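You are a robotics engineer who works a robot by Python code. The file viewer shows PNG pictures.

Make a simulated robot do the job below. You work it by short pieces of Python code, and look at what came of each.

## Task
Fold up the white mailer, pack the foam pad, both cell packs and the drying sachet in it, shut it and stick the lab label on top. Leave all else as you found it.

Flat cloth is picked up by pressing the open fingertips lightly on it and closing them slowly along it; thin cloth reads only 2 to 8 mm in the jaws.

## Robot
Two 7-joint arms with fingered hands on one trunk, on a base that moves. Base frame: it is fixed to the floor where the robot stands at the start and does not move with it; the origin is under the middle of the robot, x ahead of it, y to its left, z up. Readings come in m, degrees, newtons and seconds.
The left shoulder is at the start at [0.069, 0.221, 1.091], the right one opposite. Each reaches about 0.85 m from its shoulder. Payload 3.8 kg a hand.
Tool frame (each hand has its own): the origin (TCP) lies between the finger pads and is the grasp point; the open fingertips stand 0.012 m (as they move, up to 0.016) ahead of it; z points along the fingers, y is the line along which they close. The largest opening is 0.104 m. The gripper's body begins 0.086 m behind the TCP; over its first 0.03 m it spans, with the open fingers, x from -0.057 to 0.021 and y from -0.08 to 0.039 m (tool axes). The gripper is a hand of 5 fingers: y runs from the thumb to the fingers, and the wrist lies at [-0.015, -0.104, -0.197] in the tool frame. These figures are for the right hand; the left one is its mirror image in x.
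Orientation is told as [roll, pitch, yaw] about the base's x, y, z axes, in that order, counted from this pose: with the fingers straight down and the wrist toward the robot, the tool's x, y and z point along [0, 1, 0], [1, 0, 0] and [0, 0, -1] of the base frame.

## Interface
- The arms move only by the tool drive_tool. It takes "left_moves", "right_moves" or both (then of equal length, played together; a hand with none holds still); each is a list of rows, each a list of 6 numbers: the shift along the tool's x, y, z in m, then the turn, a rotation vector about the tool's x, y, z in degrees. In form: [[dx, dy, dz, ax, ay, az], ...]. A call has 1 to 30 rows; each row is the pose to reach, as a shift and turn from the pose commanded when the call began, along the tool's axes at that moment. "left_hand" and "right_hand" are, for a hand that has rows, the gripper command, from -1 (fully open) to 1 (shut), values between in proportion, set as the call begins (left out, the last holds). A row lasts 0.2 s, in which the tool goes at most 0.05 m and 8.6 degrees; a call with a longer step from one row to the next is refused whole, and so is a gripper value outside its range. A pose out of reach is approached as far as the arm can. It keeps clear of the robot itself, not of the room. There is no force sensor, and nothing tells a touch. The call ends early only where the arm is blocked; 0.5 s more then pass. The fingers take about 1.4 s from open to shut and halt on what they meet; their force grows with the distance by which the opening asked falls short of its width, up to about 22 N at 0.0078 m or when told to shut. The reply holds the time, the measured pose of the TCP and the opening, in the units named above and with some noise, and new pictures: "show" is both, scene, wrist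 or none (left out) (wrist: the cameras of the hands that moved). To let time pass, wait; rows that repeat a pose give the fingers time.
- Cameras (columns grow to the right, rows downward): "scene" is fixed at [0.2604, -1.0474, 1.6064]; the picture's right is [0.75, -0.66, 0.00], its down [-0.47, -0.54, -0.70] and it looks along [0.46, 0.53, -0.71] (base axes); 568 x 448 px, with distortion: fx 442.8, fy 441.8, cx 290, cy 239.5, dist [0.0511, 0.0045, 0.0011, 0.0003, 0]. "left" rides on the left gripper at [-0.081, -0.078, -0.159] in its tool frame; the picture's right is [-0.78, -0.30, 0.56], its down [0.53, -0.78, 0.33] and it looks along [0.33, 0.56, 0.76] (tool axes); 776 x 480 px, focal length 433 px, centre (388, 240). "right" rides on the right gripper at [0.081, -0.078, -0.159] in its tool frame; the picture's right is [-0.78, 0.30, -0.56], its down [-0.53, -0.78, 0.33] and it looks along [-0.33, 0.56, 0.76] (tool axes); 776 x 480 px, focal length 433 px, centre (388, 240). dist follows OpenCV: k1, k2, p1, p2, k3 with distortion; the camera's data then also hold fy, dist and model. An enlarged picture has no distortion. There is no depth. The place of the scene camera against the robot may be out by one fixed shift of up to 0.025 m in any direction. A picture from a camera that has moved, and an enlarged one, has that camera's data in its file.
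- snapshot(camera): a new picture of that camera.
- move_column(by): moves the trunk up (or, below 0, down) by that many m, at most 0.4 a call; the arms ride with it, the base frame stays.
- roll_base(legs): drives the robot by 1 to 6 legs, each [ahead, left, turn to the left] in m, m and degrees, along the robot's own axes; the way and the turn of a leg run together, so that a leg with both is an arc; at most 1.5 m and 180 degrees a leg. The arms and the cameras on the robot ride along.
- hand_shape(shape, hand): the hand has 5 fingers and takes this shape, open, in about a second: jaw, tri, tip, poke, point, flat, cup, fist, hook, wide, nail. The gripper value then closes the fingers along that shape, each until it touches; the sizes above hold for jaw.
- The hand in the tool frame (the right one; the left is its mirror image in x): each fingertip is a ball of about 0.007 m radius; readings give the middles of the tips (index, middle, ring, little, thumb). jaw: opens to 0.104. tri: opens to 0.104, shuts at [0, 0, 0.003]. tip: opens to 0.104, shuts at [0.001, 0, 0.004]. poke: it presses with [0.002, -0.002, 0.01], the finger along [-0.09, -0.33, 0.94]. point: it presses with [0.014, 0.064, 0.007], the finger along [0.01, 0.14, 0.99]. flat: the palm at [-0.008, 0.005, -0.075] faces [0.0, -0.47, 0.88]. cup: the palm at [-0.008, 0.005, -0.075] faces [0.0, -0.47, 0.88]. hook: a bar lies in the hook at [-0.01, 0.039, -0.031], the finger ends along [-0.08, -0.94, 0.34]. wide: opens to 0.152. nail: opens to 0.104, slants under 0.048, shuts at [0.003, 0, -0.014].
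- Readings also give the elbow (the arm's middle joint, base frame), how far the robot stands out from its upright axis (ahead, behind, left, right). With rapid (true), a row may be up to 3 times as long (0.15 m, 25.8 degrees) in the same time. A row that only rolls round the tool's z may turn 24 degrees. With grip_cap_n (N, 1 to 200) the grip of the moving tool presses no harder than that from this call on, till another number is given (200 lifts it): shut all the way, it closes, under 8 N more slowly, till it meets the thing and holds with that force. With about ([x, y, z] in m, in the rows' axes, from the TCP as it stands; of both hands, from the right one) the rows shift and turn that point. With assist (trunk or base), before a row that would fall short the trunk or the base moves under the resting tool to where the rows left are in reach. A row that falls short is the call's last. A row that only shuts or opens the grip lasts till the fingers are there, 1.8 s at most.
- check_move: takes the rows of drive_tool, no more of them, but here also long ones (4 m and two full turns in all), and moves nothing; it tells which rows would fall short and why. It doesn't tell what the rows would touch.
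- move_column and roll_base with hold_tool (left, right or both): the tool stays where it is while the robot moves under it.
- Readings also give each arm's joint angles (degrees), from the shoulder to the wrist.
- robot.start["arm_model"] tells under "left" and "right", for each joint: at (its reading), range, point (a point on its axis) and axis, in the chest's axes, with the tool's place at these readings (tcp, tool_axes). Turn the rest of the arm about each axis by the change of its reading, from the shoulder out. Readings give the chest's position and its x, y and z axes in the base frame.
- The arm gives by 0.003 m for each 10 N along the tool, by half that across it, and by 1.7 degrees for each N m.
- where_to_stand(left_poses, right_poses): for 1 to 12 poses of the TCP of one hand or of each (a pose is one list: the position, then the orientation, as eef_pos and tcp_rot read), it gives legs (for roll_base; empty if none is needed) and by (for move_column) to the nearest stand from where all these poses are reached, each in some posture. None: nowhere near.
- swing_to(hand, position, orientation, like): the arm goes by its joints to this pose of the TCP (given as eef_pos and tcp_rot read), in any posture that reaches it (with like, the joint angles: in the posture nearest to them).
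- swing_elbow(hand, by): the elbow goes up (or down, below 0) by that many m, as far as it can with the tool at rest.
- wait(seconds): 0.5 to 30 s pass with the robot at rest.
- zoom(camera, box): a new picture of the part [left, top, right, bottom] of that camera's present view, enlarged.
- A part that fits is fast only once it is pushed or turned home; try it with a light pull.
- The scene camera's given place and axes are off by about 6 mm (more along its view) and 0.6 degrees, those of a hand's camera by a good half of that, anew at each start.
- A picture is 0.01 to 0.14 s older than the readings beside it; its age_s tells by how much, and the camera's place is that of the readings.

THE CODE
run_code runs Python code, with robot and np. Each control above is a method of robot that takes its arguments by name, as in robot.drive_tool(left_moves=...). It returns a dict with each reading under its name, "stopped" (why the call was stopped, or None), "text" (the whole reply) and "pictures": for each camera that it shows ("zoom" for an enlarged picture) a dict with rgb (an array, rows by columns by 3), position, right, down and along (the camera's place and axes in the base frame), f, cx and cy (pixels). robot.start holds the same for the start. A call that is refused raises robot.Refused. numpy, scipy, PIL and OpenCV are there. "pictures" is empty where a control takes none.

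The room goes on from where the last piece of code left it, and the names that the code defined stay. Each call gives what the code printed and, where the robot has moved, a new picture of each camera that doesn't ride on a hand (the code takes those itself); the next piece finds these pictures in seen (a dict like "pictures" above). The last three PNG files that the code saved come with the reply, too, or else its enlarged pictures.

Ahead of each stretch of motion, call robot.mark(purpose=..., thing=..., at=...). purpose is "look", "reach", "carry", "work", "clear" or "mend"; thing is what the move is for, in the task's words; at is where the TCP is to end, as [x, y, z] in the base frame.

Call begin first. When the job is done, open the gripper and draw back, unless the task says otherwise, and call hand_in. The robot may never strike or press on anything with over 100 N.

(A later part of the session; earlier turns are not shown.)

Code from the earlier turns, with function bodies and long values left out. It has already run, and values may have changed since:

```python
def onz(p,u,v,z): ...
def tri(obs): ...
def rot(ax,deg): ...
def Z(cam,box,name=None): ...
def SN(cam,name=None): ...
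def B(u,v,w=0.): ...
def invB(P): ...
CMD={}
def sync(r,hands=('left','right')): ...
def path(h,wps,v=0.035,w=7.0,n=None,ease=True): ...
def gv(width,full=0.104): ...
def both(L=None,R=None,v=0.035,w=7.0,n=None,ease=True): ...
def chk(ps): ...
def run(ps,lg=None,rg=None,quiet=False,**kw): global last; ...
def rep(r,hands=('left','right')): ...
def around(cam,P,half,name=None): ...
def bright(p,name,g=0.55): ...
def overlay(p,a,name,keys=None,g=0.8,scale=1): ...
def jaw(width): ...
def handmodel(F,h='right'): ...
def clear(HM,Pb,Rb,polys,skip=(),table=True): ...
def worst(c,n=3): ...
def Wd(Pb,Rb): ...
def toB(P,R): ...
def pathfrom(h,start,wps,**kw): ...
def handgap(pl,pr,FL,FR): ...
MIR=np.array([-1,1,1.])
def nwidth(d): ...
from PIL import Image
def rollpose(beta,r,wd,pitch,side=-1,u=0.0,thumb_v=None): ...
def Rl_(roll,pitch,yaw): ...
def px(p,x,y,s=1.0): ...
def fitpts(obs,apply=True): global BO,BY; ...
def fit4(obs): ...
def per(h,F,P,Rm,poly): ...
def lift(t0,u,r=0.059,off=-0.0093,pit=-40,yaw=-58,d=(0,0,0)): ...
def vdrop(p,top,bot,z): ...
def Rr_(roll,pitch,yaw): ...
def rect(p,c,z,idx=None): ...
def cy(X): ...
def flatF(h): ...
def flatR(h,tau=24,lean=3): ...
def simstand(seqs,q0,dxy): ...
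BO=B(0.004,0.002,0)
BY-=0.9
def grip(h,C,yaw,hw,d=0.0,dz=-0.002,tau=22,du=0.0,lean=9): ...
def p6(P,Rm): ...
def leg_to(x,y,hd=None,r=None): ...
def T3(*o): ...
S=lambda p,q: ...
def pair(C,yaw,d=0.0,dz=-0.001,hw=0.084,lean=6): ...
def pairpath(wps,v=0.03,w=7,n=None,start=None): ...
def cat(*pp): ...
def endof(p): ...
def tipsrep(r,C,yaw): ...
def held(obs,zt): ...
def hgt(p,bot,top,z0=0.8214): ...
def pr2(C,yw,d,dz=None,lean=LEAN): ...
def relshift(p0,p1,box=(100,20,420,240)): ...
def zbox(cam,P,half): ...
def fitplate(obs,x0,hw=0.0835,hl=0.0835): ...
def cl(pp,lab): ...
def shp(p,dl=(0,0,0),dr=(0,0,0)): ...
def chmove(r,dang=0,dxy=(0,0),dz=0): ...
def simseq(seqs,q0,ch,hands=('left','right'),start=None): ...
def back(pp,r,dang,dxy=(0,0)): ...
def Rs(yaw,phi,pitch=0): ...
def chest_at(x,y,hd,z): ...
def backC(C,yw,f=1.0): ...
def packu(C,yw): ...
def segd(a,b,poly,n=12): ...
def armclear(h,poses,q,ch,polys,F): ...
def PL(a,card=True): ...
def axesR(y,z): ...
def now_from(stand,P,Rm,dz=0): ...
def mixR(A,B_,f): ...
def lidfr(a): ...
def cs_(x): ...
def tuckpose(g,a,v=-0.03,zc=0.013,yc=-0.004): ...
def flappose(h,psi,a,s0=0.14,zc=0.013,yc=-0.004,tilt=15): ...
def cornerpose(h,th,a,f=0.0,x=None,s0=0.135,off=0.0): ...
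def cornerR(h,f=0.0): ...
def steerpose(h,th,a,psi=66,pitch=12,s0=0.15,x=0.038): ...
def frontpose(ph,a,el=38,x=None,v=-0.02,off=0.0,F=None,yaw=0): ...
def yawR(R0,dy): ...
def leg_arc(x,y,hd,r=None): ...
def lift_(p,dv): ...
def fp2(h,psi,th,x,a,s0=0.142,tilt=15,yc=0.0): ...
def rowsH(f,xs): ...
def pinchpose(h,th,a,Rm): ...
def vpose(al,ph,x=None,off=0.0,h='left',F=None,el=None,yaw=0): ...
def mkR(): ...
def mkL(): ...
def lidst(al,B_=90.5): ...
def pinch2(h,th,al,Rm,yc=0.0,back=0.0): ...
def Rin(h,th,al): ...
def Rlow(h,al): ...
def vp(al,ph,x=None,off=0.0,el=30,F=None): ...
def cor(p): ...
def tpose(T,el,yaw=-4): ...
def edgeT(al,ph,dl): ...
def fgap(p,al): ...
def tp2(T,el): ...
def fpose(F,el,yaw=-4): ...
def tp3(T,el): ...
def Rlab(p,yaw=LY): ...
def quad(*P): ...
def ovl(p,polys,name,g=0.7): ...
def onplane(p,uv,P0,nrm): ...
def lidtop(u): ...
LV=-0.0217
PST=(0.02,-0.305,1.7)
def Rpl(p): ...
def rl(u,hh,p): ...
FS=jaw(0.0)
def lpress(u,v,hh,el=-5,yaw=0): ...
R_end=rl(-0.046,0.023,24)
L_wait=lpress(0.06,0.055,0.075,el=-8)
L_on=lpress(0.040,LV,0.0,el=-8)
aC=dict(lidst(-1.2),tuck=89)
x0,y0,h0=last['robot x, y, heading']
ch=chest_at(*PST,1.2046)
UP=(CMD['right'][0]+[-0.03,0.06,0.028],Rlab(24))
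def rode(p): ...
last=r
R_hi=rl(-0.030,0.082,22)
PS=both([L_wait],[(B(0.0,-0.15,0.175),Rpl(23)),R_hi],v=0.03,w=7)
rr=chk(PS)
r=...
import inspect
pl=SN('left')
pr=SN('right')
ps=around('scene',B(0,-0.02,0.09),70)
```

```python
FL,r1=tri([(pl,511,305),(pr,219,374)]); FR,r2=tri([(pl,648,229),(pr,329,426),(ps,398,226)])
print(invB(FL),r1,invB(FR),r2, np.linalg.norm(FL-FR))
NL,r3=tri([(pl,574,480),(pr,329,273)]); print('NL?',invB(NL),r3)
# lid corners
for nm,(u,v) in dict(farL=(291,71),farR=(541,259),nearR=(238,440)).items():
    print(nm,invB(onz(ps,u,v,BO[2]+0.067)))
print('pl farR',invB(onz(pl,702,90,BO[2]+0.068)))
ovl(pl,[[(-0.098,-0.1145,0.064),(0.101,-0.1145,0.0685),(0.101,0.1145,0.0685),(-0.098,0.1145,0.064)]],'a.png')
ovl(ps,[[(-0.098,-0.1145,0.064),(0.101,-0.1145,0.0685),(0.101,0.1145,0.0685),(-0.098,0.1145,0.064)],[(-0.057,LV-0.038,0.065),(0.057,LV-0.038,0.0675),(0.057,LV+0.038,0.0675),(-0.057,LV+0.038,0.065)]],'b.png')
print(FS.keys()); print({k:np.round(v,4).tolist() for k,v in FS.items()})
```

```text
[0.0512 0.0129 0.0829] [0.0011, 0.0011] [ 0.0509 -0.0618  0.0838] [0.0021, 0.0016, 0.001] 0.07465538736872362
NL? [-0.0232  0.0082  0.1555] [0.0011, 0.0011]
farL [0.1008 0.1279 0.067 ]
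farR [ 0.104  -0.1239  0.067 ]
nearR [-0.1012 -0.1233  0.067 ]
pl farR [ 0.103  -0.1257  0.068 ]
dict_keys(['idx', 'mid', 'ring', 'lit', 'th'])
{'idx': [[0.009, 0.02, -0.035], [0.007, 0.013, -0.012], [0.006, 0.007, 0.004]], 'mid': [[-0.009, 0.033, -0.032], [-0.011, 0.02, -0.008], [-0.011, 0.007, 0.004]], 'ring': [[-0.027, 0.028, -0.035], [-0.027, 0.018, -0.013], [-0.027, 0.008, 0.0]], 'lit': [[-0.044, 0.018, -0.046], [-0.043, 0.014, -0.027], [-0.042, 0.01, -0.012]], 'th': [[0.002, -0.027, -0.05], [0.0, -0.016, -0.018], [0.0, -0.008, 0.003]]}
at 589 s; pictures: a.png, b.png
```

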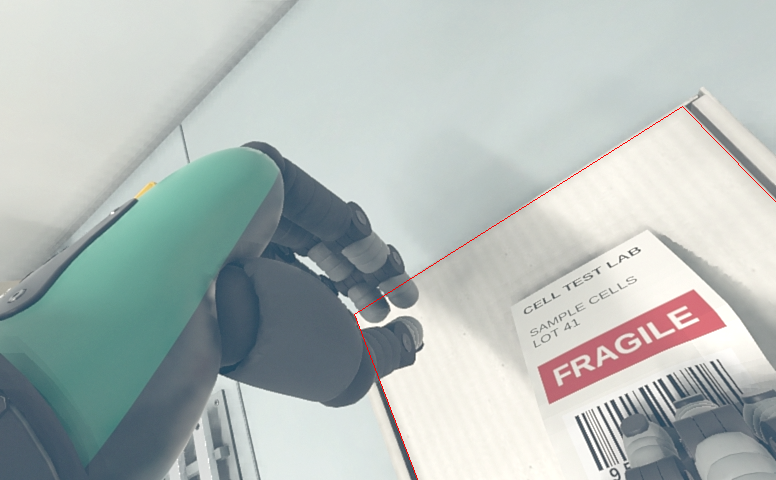

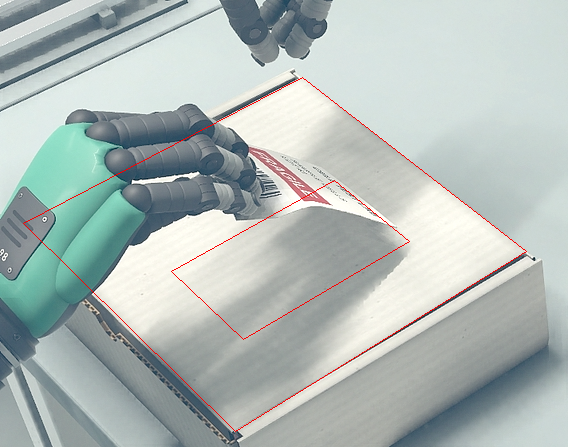

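```python
E=np.array([0.057,lidtop(0.057)])
wR=[]
for th,rad,p in [(39.2,0.1024,22),(32,0.1022,22.5),(25,0.102,23),(18,0.102,23.5)]:
    c,s=cs_(th); u=E[0]-rad*c-0.0017; w=E[1]+rad*s-0.0004
    wR.append(rl(u,w-lidtop(u),p))
R_end=rl(-0.0445,0.023,24); wR.append(R_end)
print([np.round(invB(p[0]),4).tolist() for p in wR])
L_ab=lpress(0.040,LV,0.014,el=-8)
wL=[lpress(0.055,0.02,0.06,el=-8),lpress(0.044,LV+0.008,0.035,el=-8),L_ab]
pp=both(wL,wR,n=10)
print(handgap(pp['left'],pp['right'],FS,FS))
chk(pp)
A,nm=handmodel(FS,'right'); X=R_end[0]+A[:,:3]@R_end[1].T; Xb=np.array([invB(x) for x in X]); 
lo=Xb[:,2]-A[:,3]; 
for i in np.argsort(lo)[:8]: print(nm[i],np.round(Xb[i],4),round(lo[i],4))
A,nm=handmodel(FS,'left'); Lp=lpress(0.040,LV,0.0,el=-8); X=Lp[0]+A[:,:3]@Lp[1].T; Xb=np.array([invB(x) for x in X]); 
lo=Xb[:,2]-A[:,3]; 
for i in np.argsort(lo)[:10]: print(nm[i],np.round(Xb[i],4),round(lo[i],4))
```

```text
[[-0.0241, -0.0217, 0.1319], [-0.0314, -0.0217, 0.1213], [-0.0371, -0.0217, 0.1103], [-0.0417, -0.0217, 0.0987], [-0.0445, -0.0217, 0.0885]]
((45, 'th', 'mid'), 9)
every row is in reach
left fingertips at the last pose, as now bent (base frame): [[0.627, -0.312, 0.915], [0.627, -0.295, 0.915], [0.629, -0.278, 0.918], [0.633, -0.264, 0.929], [0.61, -0.306, 0.918]]
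right fingertips at the last pose, as now bent (base frame): [[0.548, -0.291, 0.916], [0.548, -0.308, 0.916], [0.543, -0.324, 0.915], [0.534, -0.34, 0.92], [0.542, -0.297, 0.906]]
wrist_tip [-0.2668 -0.0367  0.0736] 0.0286
wrist [-0.2461 -0.0367  0.0782] 0.0359
wrist [-0.2254 -0.0367  0.0829] 0.0432
wrist [-0.2047 -0.0367  0.0875] 0.0505
cam [-0.2317  0.0643  0.081 ] 0.053
cam [-0.2455  0.0283  0.0794] 0.0644
th [-0.0675 -0.0217  0.0812] 0.0717
th [-0.06   -0.0217  0.0807] 0.0718
idx_tip [ 0.04   -0.0387  0.0752] 0.0682
mid_tip [ 0.04   -0.0217  0.0752] 0.0682
th_tip [ 0.0253 -0.0327  0.0783] 0.0705
ring_tip [ 0.0415 -0.0057  0.079 ] 0.072
mid [ 0.0473 -0.0217  0.0803] 0.0728
idx [ 0.0441 -0.0392  0.0827] 0.0752
th [ 0.0236 -0.0327  0.0856] 0.0772
ring [ 0.0474 -0.0057  0.0848] 0.0773
mid [ 0.0545 -0.0217  0.0853] 0.0773
idx [ 0.0482 -0.0397  0.0902] 0.0822
at 589 s; pictures: scene
```

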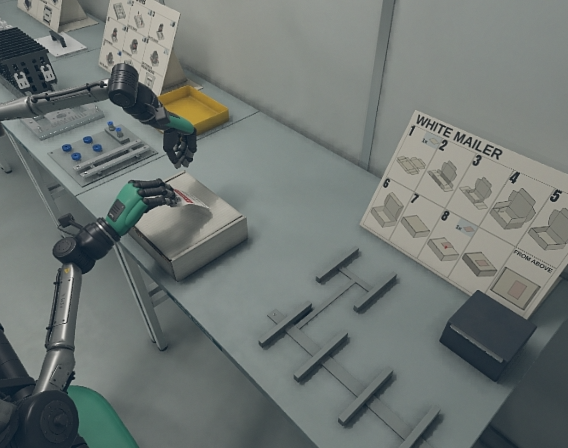

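```python
robot.mark(purpose='carry',thing='lab label',at=[float(x) for x in R_end[0]])
r=run(pp)
pl=SN('left'); pr=SN('right'); ps=around('scene',B(0,-0.02,0.08),55)
tg=[[(-0.057,LV-0.038,0.065),(0.057,LV-0.038,0.0675),(0.057,LV+0.038,0.0675),(-0.057,LV+0.038,0.065)]]
ovl(pl,tg,'a.png'); bright(pr,'b.png',0.7); ovl(ps,tg,'c.png')
```

```text
t 591.6 stopped: None
  left box [ 0.0346 -0.035   0.0939] err mm [ 0.9 -2.3 -0.2] ang 0.1 w 0.0038 q [71, 9, -66, 69, 38, -81, 53] elb [ 0.32 -0.06  1.09]
     idx [ 0.0435 -0.0411  0.0889] mid [ 0.0425 -0.0236  0.0887] thumb [ 0.0244 -0.035   0.092 ]
  right box [-0.0418 -0.0208  0.0866] err mm [ 2.7  0.9 -1.8] ang 0.3 w 0.0001 q [17, 19, -57, 99, -85, -58, 99] elb [ 0.14 -0.59  0.92]
     idx [-0.0368 -0.0142  0.0899] mid [-0.0377 -0.0319  0.0897] thumb [-0.0424 -0.0211  0.0805]
at 592 s; pictures: scene, a.png, b.png, c.png
```

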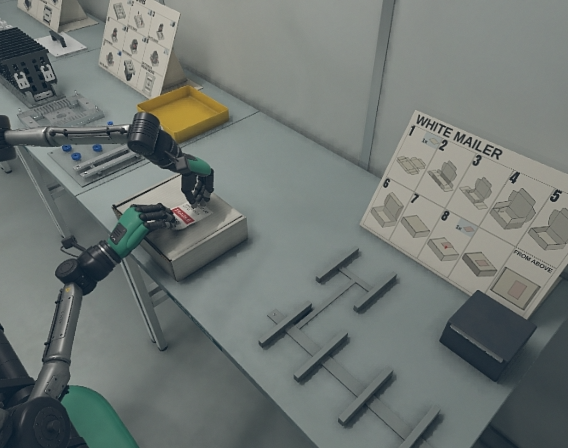

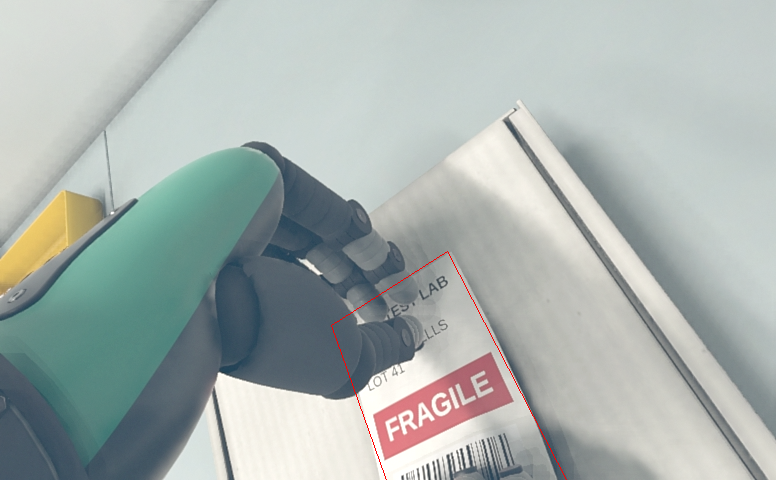

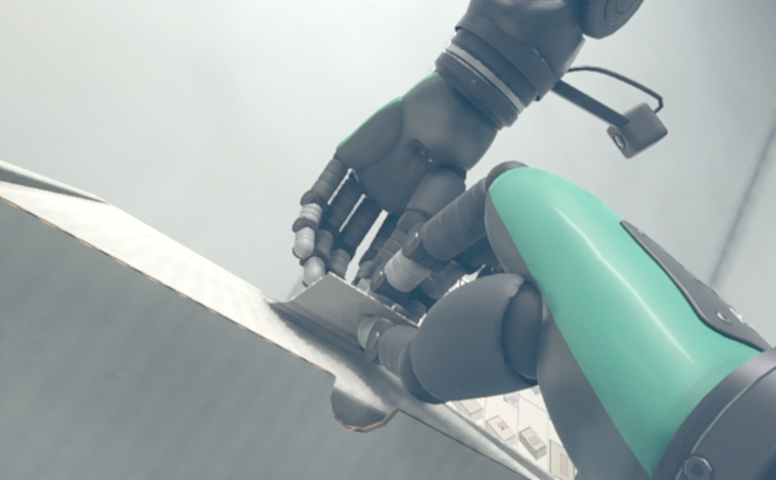

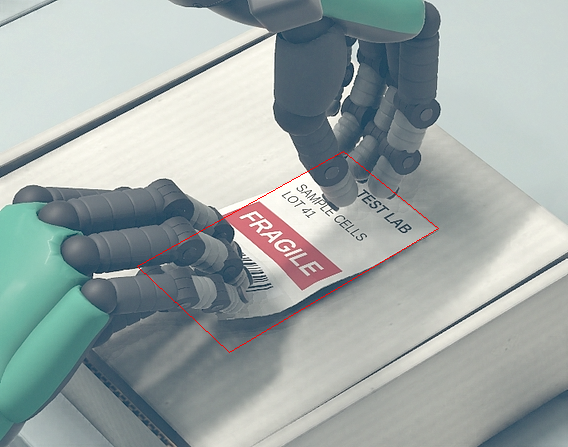

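```python
L_on=lpress(0.039,LV+0.002,-0.0035,el=-8)
robot.mark(purpose='work',thing='lab label',at=[float(x) for x in L_on[0]])
pL=[lpress(0.0395,LV+0.001,0.006,el=-8),lpress(0.039,LV+0.002,0.0005,el=-8),lpress(0.039,LV+0.002,-0.002,el=-8),L_on]
r=run({'left':pL})
rep(r)
pl=SN('left'); ps=around('scene',B(0,-0.02,0.08),55)
ovl(pl,tg,'a.png'); ovl(ps,tg,'c.png')
```

```text
t 592.6 stopped: None
  left box [ 0.0339 -0.0314  0.0797] err mm [ 1.3 -0.7  3.1] ang 0.3 w 0.0039 q [70, 9, -67, 69, 37, -79, 54] elb [ 0.32 -0.05  1.09]
     idx [ 0.0416 -0.0367  0.0751] mid [ 0.0419 -0.02    0.0745] thumb [ 0.0237 -0.0313  0.0778]
t 592.6 stopped: None
  left box [ 0.0339 -0.0314  0.0797] err mm [ 1.3 -0.7  3.1] ang 0.3 w 0.0039 q [70, 9, -67, 69, 37, -79, 54] elb [ 0.32 -0.05  1.09]
     idx [ 0.0416 -0.0367  0.0751] mid [ 0.0419 -0.02    0.0745] thumb [ 0.0237 -0.0313  0.0778]
  right box [-0.0427 -0.0218  0.0878] err mm [ 1.8 -0.1 -0.6] ang 0.3 w 0.0001 q [17, 19, -57, 99, -85, -58, 99] elb [ 0.14 -0.59  0.92]
     idx [-0.0376 -0.0152  0.0911] mid [-0.0385 -0.0329  0.0909] thumb [-0.0433 -0.0221  0.0817]
at 593 s; pictures: scene, a.png, c.png
```

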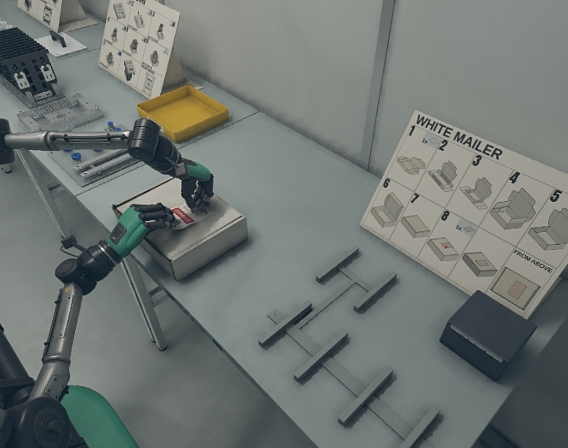

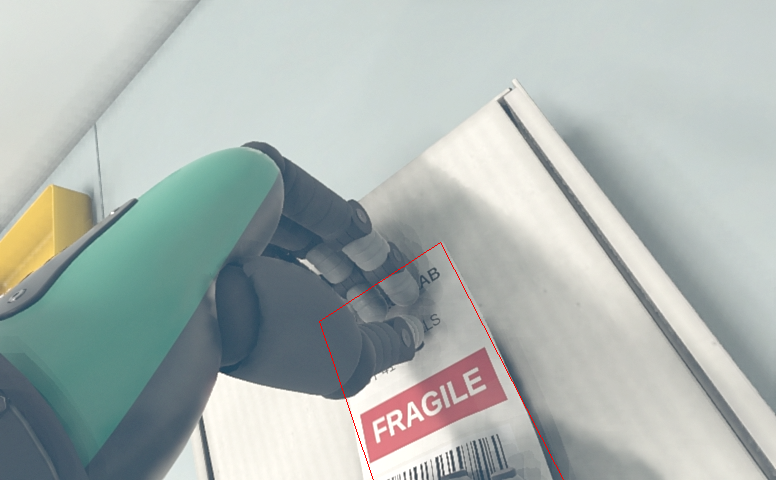

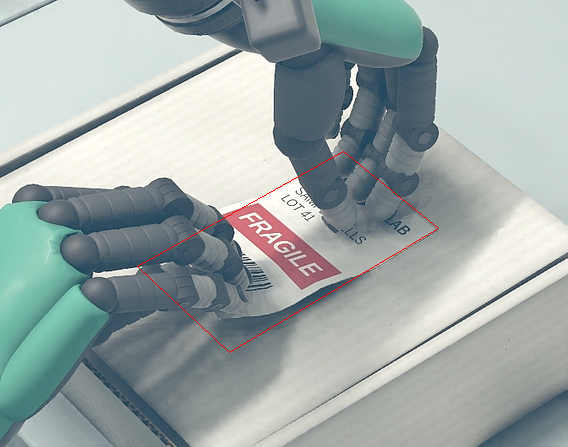

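```python
pR=[rl(-0.0445,0.024,24),rl(-0.0445,0.0255,24),rl(-0.045,0.027,24),rl(-0.047,0.0275,24),rl(-0.053,0.0275,24),rl(-0.063,0.0275,24),rl(-0.075,0.0275,24),rl(-0.086,0.029,24),rl(-0.092,0.031,24)]
chk({'right':pR})
robot.mark(purpose='clear',thing='lab label',at=[float(x) for x in pR[-1][0]])
r=run({'right':pR},rg=gv(0.016))
rep(r,['left'])
pl=SN('left'); pr=SN('right'); ps=around('scene',B(0,-0.02,0.08),55)
bright(pr,'b.png',0.7); ovl(ps,tg,'c.png')
pc=Z('scene',[420,230,540,325]); bright(pc,'a.png',0.8)
```

```text
every row is in reach
right fingertips at the last pose, as now bent (base frame): [[0.501, -0.292, 0.923], [0.5, -0.31, 0.923], [0.496, -0.326, 0.922], [0.487, -0.341, 0.927], [0.495, -0.299, 0.913]]
t 596.2 stopped: None
  right box [-0.0905 -0.0217  0.0942] err mm [ 1.5  0.  -1.2] ang 0.4 w 0.0175 q [12, 22, -59, 107, -87, -61, 96] elb [ 0.11 -0.61  0.93]
     idx [-0.0804 -0.0161  0.1061] mid [-0.0811 -0.0329  0.107 ] thumb [-0.0942 -0.0217  0.0793]
t 596.2 stopped: None
  left box [ 0.0329 -0.031   0.0793] err mm [ 0.3 -0.3  2.7] ang 0.4 w 0.0036 q [70, 9, -67, 69, 37, -79, 54] elb [ 0.32 -0.05  1.09]
     idx [ 0.0406 -0.0364  0.0747] mid [ 0.0414 -0.0202  0.074 ] thumb [ 0.0227 -0.031   0.0774]
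at 596 s; pictures: scene, b.png, c.png, a.png
```

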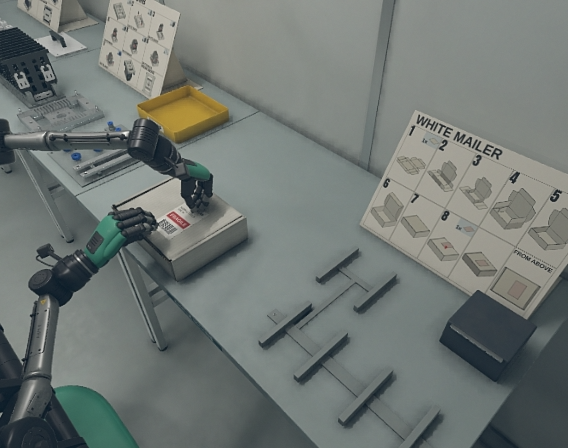

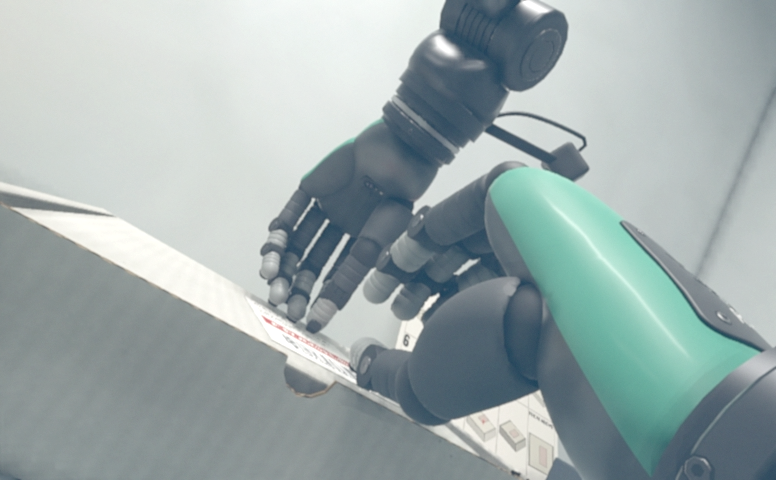

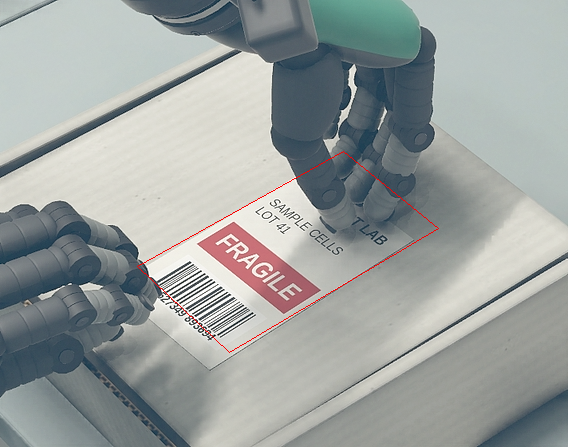

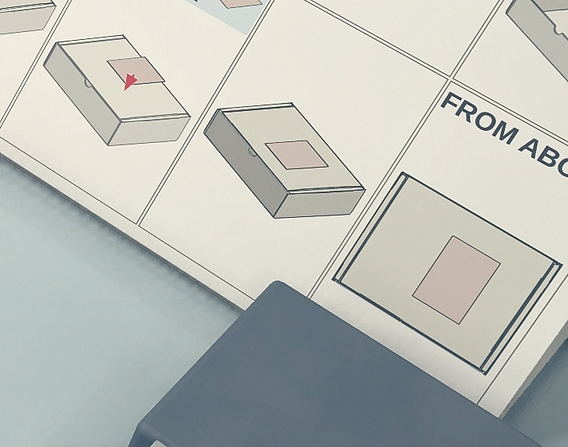

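```python
pl=SN('left'); ps=around('scene',B(-0.01,-0.02,0.067),47)
bright(pl,'a.png',1.3); 
im=ps['rgb'].astype(float)/255; im=((im-0.25)/0.45).clip(0,1); Image.fromarray((im*255).astype(np.uint8)).resize((1136,894),Image.BICUBIC).save('c.png')
pr=around('right',B(-0.02,-0.02,0.067),110); bright(pr,'b.png',1.0)
```

```text
at 596 s; pictures: a.png, c.png, b.png
```

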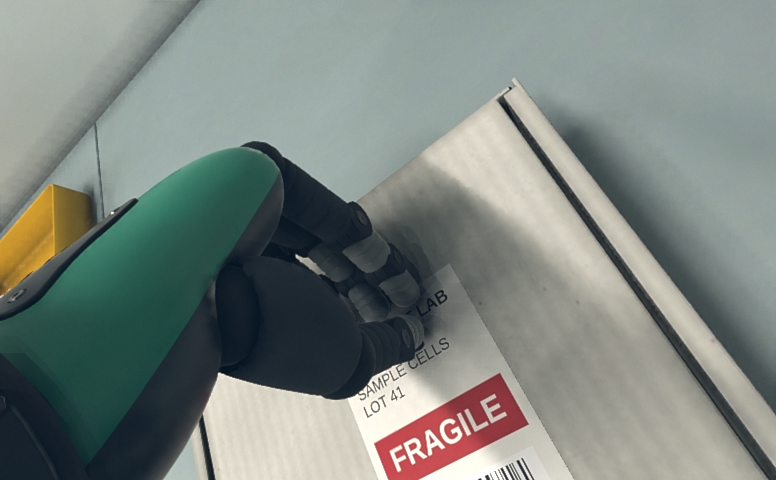

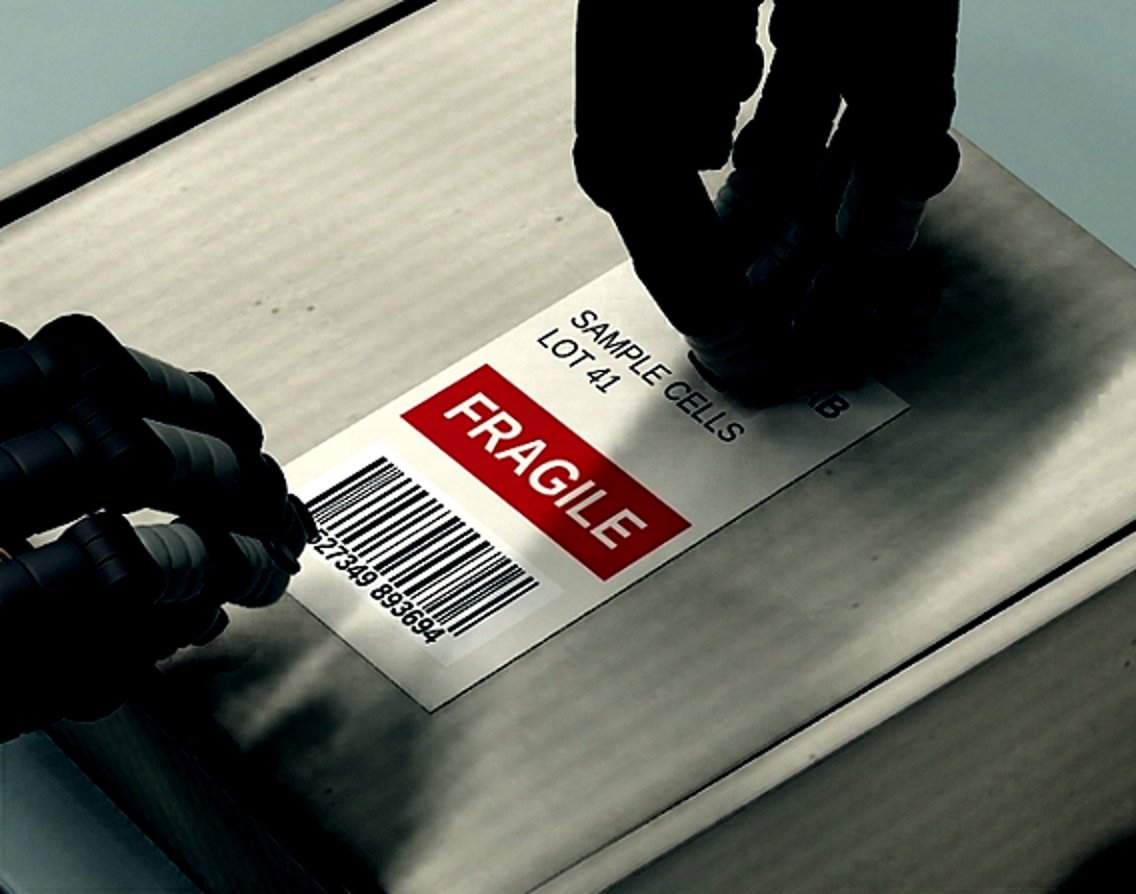

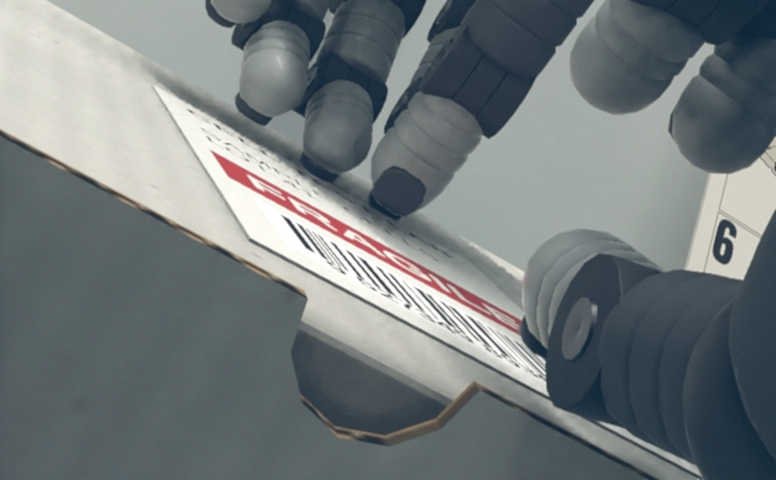

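```python
def onlid(p,u,v):
    X=onz(p,u,v,BO[2]+0.067)
    for _ in range(3): X=onz(p,u,v,BO[2]+lidtop(invB(X)[0])+0.0003)
    return invB(X)
print('FR',onlid(ps,*px(ps,910,408,2)),onlid(pl,451,263))
print('NR',onlid(ps,*px(ps,431,713,2)))
print('L edge',onlid(ps,*px(ps,631,259,2)),onlid(ps,*px(ps,284,466,2)))
print('R edge pl',onlid(pl,573,479))
# card: homography of the 'from above' drawing
import cv2
pc=Z('scene',[480,258,545,315]); bright(pc,'a.png',0.9); print(pc['rgb'].shape)
```

```text
FR [ 0.0439 -0.0585  0.0676] [ 0.0454 -0.0596  0.0676]
NR [-0.0692 -0.0635  0.0652]
L edge [0.0297 0.0169 0.0673] [-0.0532  0.0135  0.0656]
R edge pl [-0.0454 -0.0627  0.0657]
(447, 568, 3)
at 596 s; pictures: a.png
```

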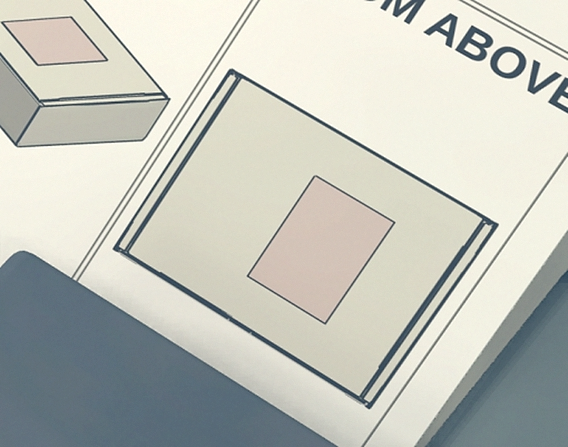

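```python
vc=lambda u:-0.023+0.042*(u+0.012)
def wp(u,off,hh=-0.0032): return lpress(u-0.001,vc(u)+off,hh,el=-8)
s1=[wp(0.037,-0.004),wp(0.032,-0.009),wp(0.024,-0.011),wp(0.014,-0.011),wp(0.004,-0.011)]
R_side=(B(-0.150,-0.075,0.135),Rpl(28))
pR=path('right',[R_side],n=5)
pp={'left':s1,'right':pR}
print(handgap(s1,pR,FS,FS)); chk(pp)
s2=[wp(u,-0.011) for u in np.linspace(-0.007,-0.060,6)]
s3=[wp(-0.062,o) for o in (-0.003,0.007,0.017,0.026)]+[wp(u,0.028) for u in np.linspace(-0.054,0.038,10)]
print(handgap(s2+s3,[R_side]*len(s2+s3),FS,FS)); chk({'left':s1+s2+s3})
```

```text
((88, 'wrist', 'mid'), 0)
every row is in reach
left fingertips at the last pose, as now bent (base frame): [[0.591, -0.325, 0.896], [0.592, -0.308, 0.896], [0.593, -0.291, 0.9], [0.596, -0.276, 0.911], [0.573, -0.319, 0.899]]
right fingertips at the last pose, as now bent (base frame): [[0.449, -0.347, 0.97], [0.449, -0.364, 0.971], [0.447, -0.38, 0.973], [0.438, -0.396, 0.98], [0.434, -0.354, 0.943]]
((41, 'th', 'idx_tip'), 5)
every row is in reach
left fingertips at the last pose, as now bent (base frame): [[0.624, -0.283, 0.897], [0.624, -0.266, 0.897], [0.625, -0.249, 0.9], [0.629, -0.235, 0.912], [0.606, -0.278, 0.9]]
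at 596 s; pictures: scene
```

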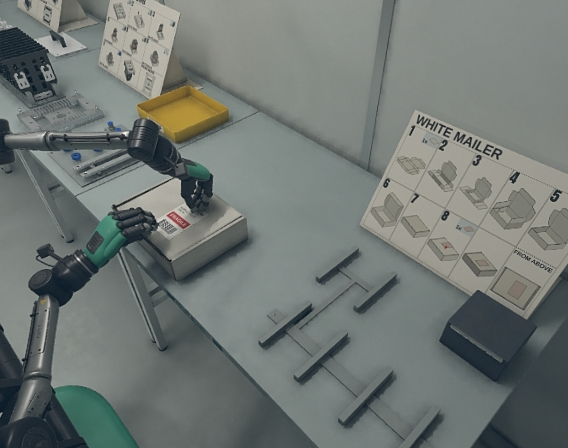

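```python
def wp(u,off,hh=-0.0032,el=-9): return lpress(u-0.001,vc(u)+off,hh,el=el)
s1=[wp(0.038,0.001,0.005),wp(0.022,-0.002,0.011),wp(-0.004,-0.006,0.013),wp(-0.032,-0.009,0.012),wp(-0.052,-0.011,0.008),wp(-0.059,-0.011,0.002),wp(-0.060,-0.011,-0.002),wp(-0.060,-0.011,-0.0035),wp(-0.055,-0.011,-0.0035),wp(-0.047,-0.011,-0.0035)]
R_side=(B(-0.165,-0.085,0.140),Rpl(28))
pR=path('right',[R_side],n=7); pR+= [pR[-1]]*3
pp={'left':s1,'right':pR}
print(handgap(s1,pR,FS,FS)); c=chk(pp)
if 'every row is in reach' in c['text']:
    robot.mark(purpose='work',thing='lab label',at=[float(x) for x in s1[-1][0]])
    r=run(pp)
    pl=SN('left'); ps=around('scene',B(-0.01,-0.02,0.067),60)
    lab=[[(0.0445,-0.059,0.0676),(-0.0692,-0.0635,0.0652),(-0.0724,0.0125,0.0652),(0.0413,0.017,0.0676)],[(-0.101,-0.1235,0.067),(0.103,-0.1245,0.067),(0.101,0.126,0.067),(-0.101,0.124,0.067)]]
    ovl(pl,lab,'a.png',1.1); ovl(ps,lab,'c.png',1.1)
```

```text
((45, 'th', 'idx_tip'), 4)
every row is in reach
left fingertips at the last pose, as now bent (base frame): [[0.54, -0.328, 0.895], [0.541, -0.311, 0.894], [0.542, -0.294, 0.898], [0.545, -0.28, 0.91], [0.522, -0.323, 0.898]]
right fingertips at the last pose, as now bent (base frame): [[0.435, -0.358, 0.975], [0.434, -0.375, 0.976], [0.432, -0.391, 0.978], [0.423, -0.406, 0.985], [0.419, -0.364, 0.948]]
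t 598.7 stopped: None
  left box [-0.0551 -0.046   0.0773] err mm [-0.8  0.4  2.4] ang 0.1 w 0.0033 q [65, 15, -69, 91, 35, -90, 65] elb [ 0.3  -0.02  1.07]
     idx [-0.0497 -0.0516  0.0725] mid [-0.0478 -0.0346  0.0729] thumb [-0.0653 -0.046   0.0756]
  right box [-0.1629 -0.0849  0.1387] err mm [ 2.1  0.1 -1.3] ang 0.1 w 0.0175 q [1, 38, -57, 132, -81, -65, 87] elb [ 0.07 -0.68  0.96]
     idx [-0.152  -0.0794  0.1498] mid [-0.1526 -0.0962  0.1507] thumb [-0.1677 -0.0849  0.1241]
at 599 s; pictures: scene, a.png, c.png
```

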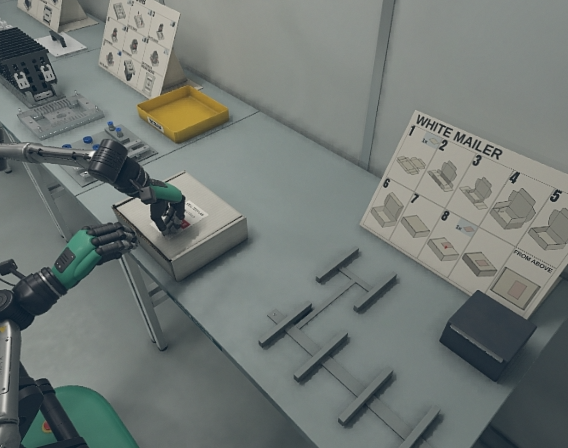

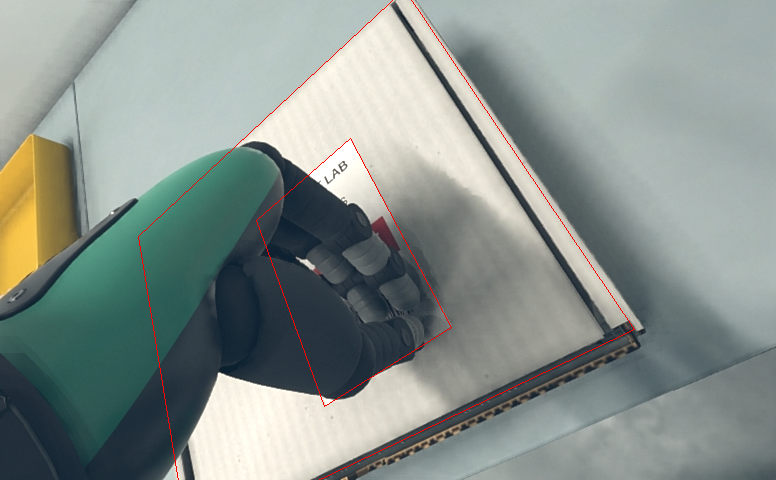

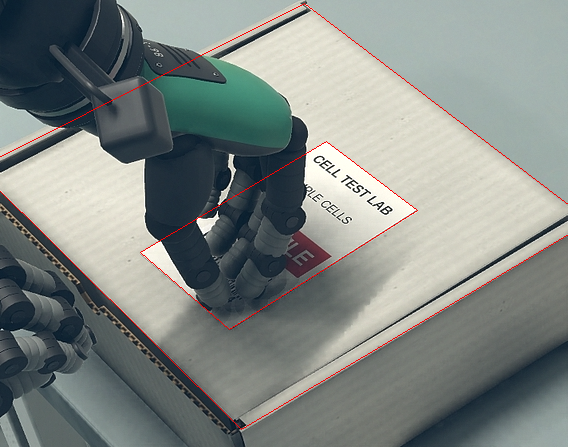

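```python
H=-0.004
s2=[wp(u,-0.011,H) for u in np.linspace(-0.038,0.037,8)]+[wp(0.040,o,H) for o in (-0.004,0.006,0.016,0.025)]+[wp(u,0.028,H,el=-8) for u in (0.034,0.024,0.013,0.002)]
c=chk({'left':s2})
if 'every row is in reach' in c['text']:
    robot.mark(purpose='work',thing='lab label',at=[float(x) for x in s2[-1][0]])
    r=run({'left':s2})
    pl=SN('left'); ps=around('scene',B(-0.01,-0.02,0.067),60)
    ovl(pl,lab,'a.png',1.1); ovl(ps,lab,'c.png',1.1)
```

```text
every row is in reach
left fingertips at the last pose, as now bent (base frame): [[0.586, -0.286, 0.896], [0.588, -0.269, 0.896], [0.589, -0.252, 0.899], [0.593, -0.238, 0.91], [0.57, -0.28, 0.899]]
t 602.4 stopped: None
  left box [-0.0029 -0.0054  0.0803] err mm [2.5 0.1 5. ] ang 0.8 w 0.0038 q [67, 18, -67, 85, 37, -83, 58] elb [ 0.3  -0.01  1.08]
     idx [ 0.007  -0.0113  0.0751] mid [0.0049 0.0057 0.0755] thumb [-0.013  -0.0054  0.0783]
at 602 s; pictures: scene, a.png, c.png
```

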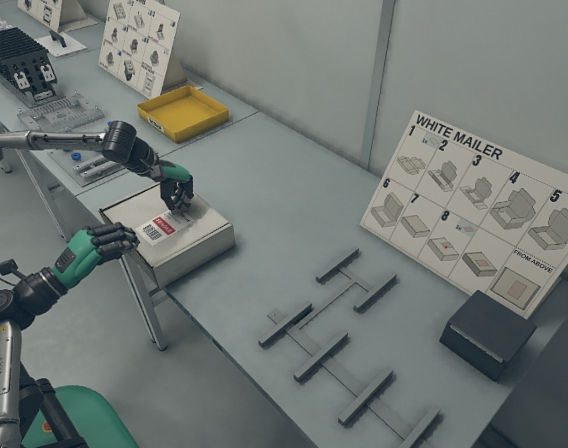

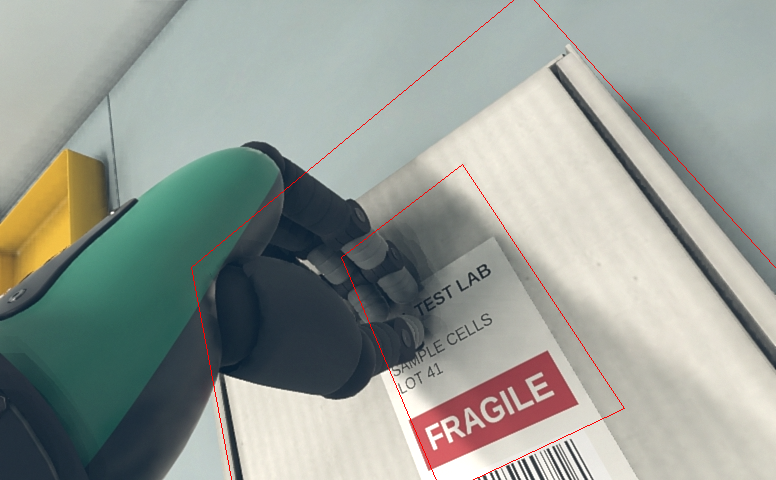

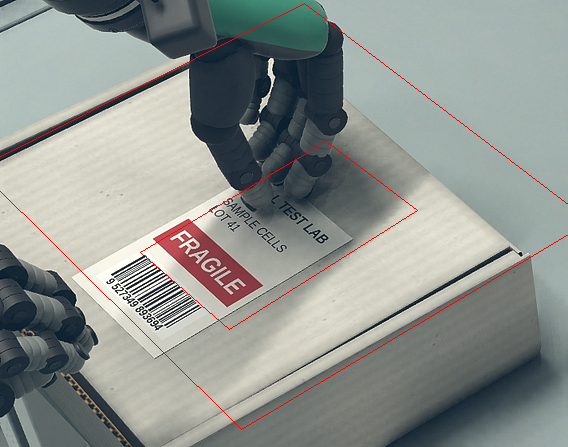

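```python
ps=around('scene',B(-0.05,0.0,0.04),90)
im=ps['rgb'].astype(float)/255; im=(im/np.percentile(im,99.5)).clip(0,1)**0.75; Image.fromarray((im*255).astype(np.uint8)).resize((1136,894),Image.BICUBIC).save('c.png')
pr=SN('right'); bright(pr,'b.png',0.7); pl=SN('left'); bright(pl,'a.png',1.0)
```

```text
at 602 s; pictures: c.png, b.png, a.png
```

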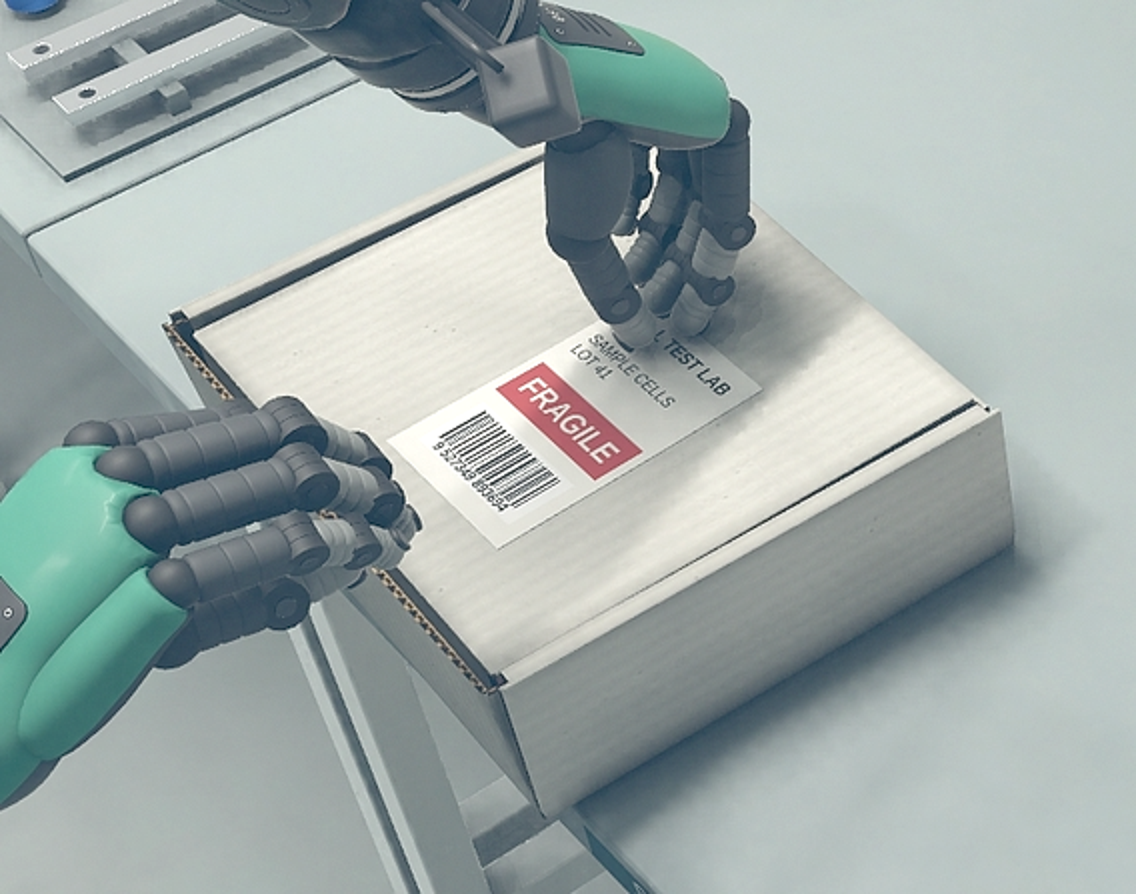

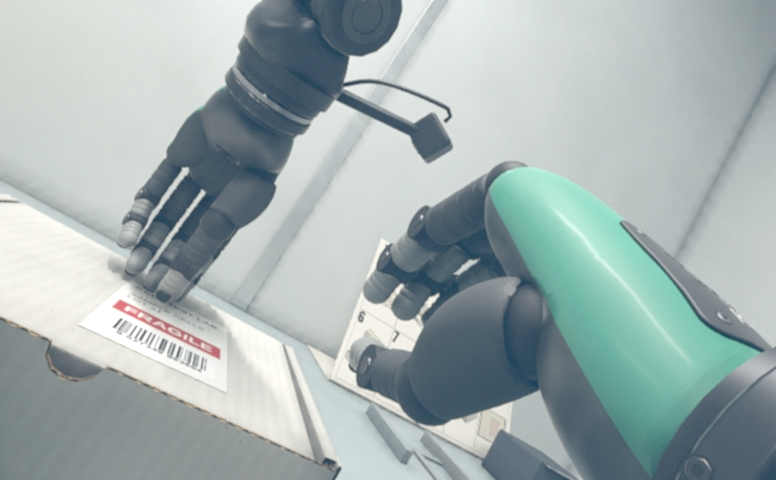

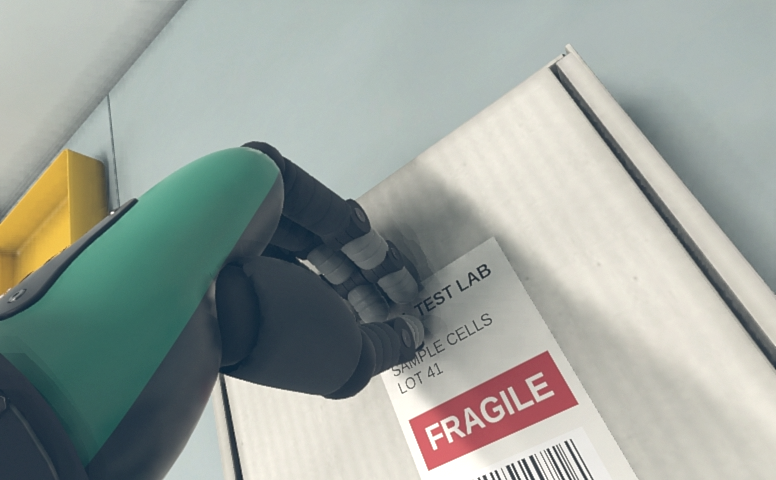

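```python
for nm,(x,y),z in [('farR',(1001,410),0.067),('nearR',(500,692),0.067),('nearL',(165,326),0.067),('botNR',(543,817),0.0),('botFR',(1015,540),0.0),('edge1',(570,812),0.0),('edge2',(655,893),0.0),('edge3',(28,240),0.0),
                   ('labFR',(762,389),0.0676),('labNR',(498,548),0.0655),('labNL',(386,441),0.0655)]:
    print(nm,np.round(invB(onz(ps,*px(ps,x,y,2),BO[2]+z)),4))
print('pl farR',invB(onz(pl,569,44,BO[2]+0.067)),'labFR',invB(onz(pl,495,237,BO[2]+0.0676)))
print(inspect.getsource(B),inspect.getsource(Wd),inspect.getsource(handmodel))
print(last['right_fingertips'])
```

```text
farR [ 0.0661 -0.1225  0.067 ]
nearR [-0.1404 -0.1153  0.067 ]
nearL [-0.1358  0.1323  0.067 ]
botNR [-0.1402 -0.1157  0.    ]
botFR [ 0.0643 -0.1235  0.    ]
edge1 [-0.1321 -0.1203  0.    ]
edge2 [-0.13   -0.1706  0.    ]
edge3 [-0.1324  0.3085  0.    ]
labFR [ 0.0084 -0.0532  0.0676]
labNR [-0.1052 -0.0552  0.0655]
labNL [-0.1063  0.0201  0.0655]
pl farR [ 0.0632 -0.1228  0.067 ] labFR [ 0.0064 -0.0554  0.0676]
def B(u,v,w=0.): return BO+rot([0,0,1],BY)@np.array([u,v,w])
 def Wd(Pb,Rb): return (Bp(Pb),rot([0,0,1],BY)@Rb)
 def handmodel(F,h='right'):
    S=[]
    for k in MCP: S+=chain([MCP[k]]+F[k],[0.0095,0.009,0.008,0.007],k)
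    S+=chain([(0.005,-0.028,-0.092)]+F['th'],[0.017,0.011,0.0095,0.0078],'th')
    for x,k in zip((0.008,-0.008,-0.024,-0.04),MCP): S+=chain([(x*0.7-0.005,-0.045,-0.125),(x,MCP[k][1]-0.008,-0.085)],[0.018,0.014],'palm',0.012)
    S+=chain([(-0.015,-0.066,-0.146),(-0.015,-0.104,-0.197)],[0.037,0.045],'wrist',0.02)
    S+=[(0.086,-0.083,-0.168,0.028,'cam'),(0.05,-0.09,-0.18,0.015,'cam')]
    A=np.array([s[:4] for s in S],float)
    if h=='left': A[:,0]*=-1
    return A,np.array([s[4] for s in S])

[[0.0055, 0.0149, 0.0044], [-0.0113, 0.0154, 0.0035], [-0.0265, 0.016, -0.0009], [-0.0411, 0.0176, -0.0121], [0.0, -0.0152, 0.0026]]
at 602 s; pictures: none, as the robot has not moved
```

```python
Rp=Rpl(35)
R_pre=(B(-0.166,0.004,0.031),Rp); R_push=(B(-0.112,0.004,0.031),Rp)
pR=path('right',[(B(-0.178,-0.045,0.085),Rpl(32)),(B(-0.177,-0.004,0.040),Rp),R_pre],v=0.03)
pR+=[(B(u,0.004,0.031),Rp) for u in (-0.156,-0.147,-0.137,-0.127,-0.118,-0.112)]
n=len(pR); print(n)
L_hov=lpress(-0.052,0.010,0.016,el=-9)
pL=[lpress(0.002,0.0055,0.006,el=-8)]; pL+=pathfrom('left',pL[0],[lpress(-0.008,0.006,0.020,el=-8),lpress(-0.035,0.009,0.022,el=-9),L_hov],n=n-1)
pp={'left':pL,'right':pR}
print(handgap(pL,pR,FS,FS)); c=chk(pp)
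A,nm=handmodel(FS,'right')
for P,R in pR:
    Xb=np.array([invB(x) for x in P+A[:,:3]@R.T]); low=Xb[:,2]-A[:,3]
    m=low<0.069; over=Xb[:,0]+A[:,3]>-0.135
    print(np.round(invB(P),3),'front',np.round((Xb[m,0]+A[m,3]).max(),4) if m.any() else None,'low over table',np.round(low[over].min(),4) if over.any() else None)
```

```text
12
((38, 'th_tip', 'mid'), 11)
every row is in reach
left fingertips at the last pose, as now bent (base frame): [[0.537, -0.283, 0.914], [0.534, -0.266, 0.914], [0.536, -0.249, 0.918], [0.54, -0.235, 0.929], [0.517, -0.277, 0.918]]
right fingertips at the last pose, as now bent (base frame): [[0.486, -0.267, 0.865], [0.486, -0.284, 0.866], [0.485, -0.3, 0.868], [0.476, -0.315, 0.877], [0.468, -0.274, 0.84]]
[-0.169 -0.073  0.124] front None low over table None
[-0.174 -0.059  0.104] front None low over table None
[-0.178 -0.042  0.082] front -0.1719 low over table None
[-0.177 -0.024  0.062] front -0.1633 low over table None
[-0.177 -0.007  0.043] front -0.1628 low over table None
[-0.166  0.004  0.031] front -0.1517 low over table None
[-0.156  0.004  0.031] front -0.1417 low over table None
[-0.147  0.004  0.031] front -0.1327 low over table 0.0274
[-0.137  0.004  0.031] front -0.1227 low over table 0.0149
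[-0.127  0.004  0.031] front -0.1127 low over table 0.0149
[-0.118  0.004  0.031] front -0.1037 low over table 0.0149
[-0.112  0.004  0.031] front -0.0977 low over table 0.0149
at 602 s; pictures: scene
```

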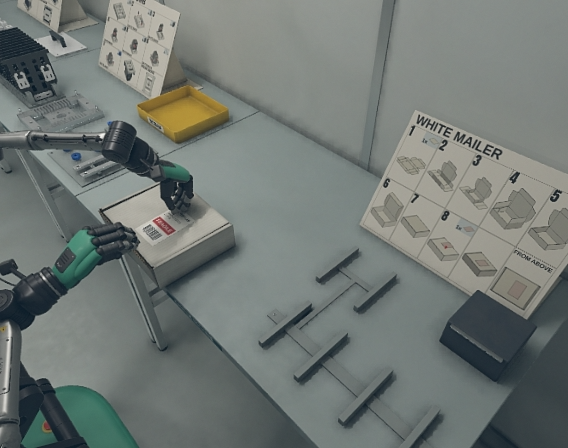

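```python
robot.mark(purpose='mend',thing='white mailer',at=[float(x) for x in R_push[0]])
r=run(pp,rg=gv(0.002))
ps=around('scene',B(-0.01,0.0,0.04),90)
im=ps['rgb'].astype(float)/255; im=(im/np.percentile(im,99.5)).clip(0,1)**0.75; Image.fromarray((im*255).astype(np.uint8)).resize((1136,894),Image.BICUBIC).save('c.png')
pl=SN('left'); bright(pl,'a.png',1.0)
```

```text
t 605.2 stopped: None
  left box [-0.059  -0.0017  0.095 ] err mm [-0.7 -0.7  0.7] ang 0.2 w 0.0039 q [65, 23, -67, 98, 38, -91, 63] elb [0.29 0.02 1.07]
     idx [-0.0509 -0.0074  0.0897] mid [-0.0504  0.0097  0.0898] thumb [-0.0692 -0.0017  0.0933]
  right box [-0.1122  0.006   0.0313] err mm [-0.2  2.   0.3] ang 0.2 w 0.0001 q [9, 17, -61, 102, -81, -62, 92] elb [ 0.1  -0.58  0.91]
     idx [-0.1073  0.0118  0.0311] mid [-0.1089 -0.0048  0.0312] thumb [-0.1127  0.0059  0.0262]
at 605 s; pictures: scene, c.png, a.png
```

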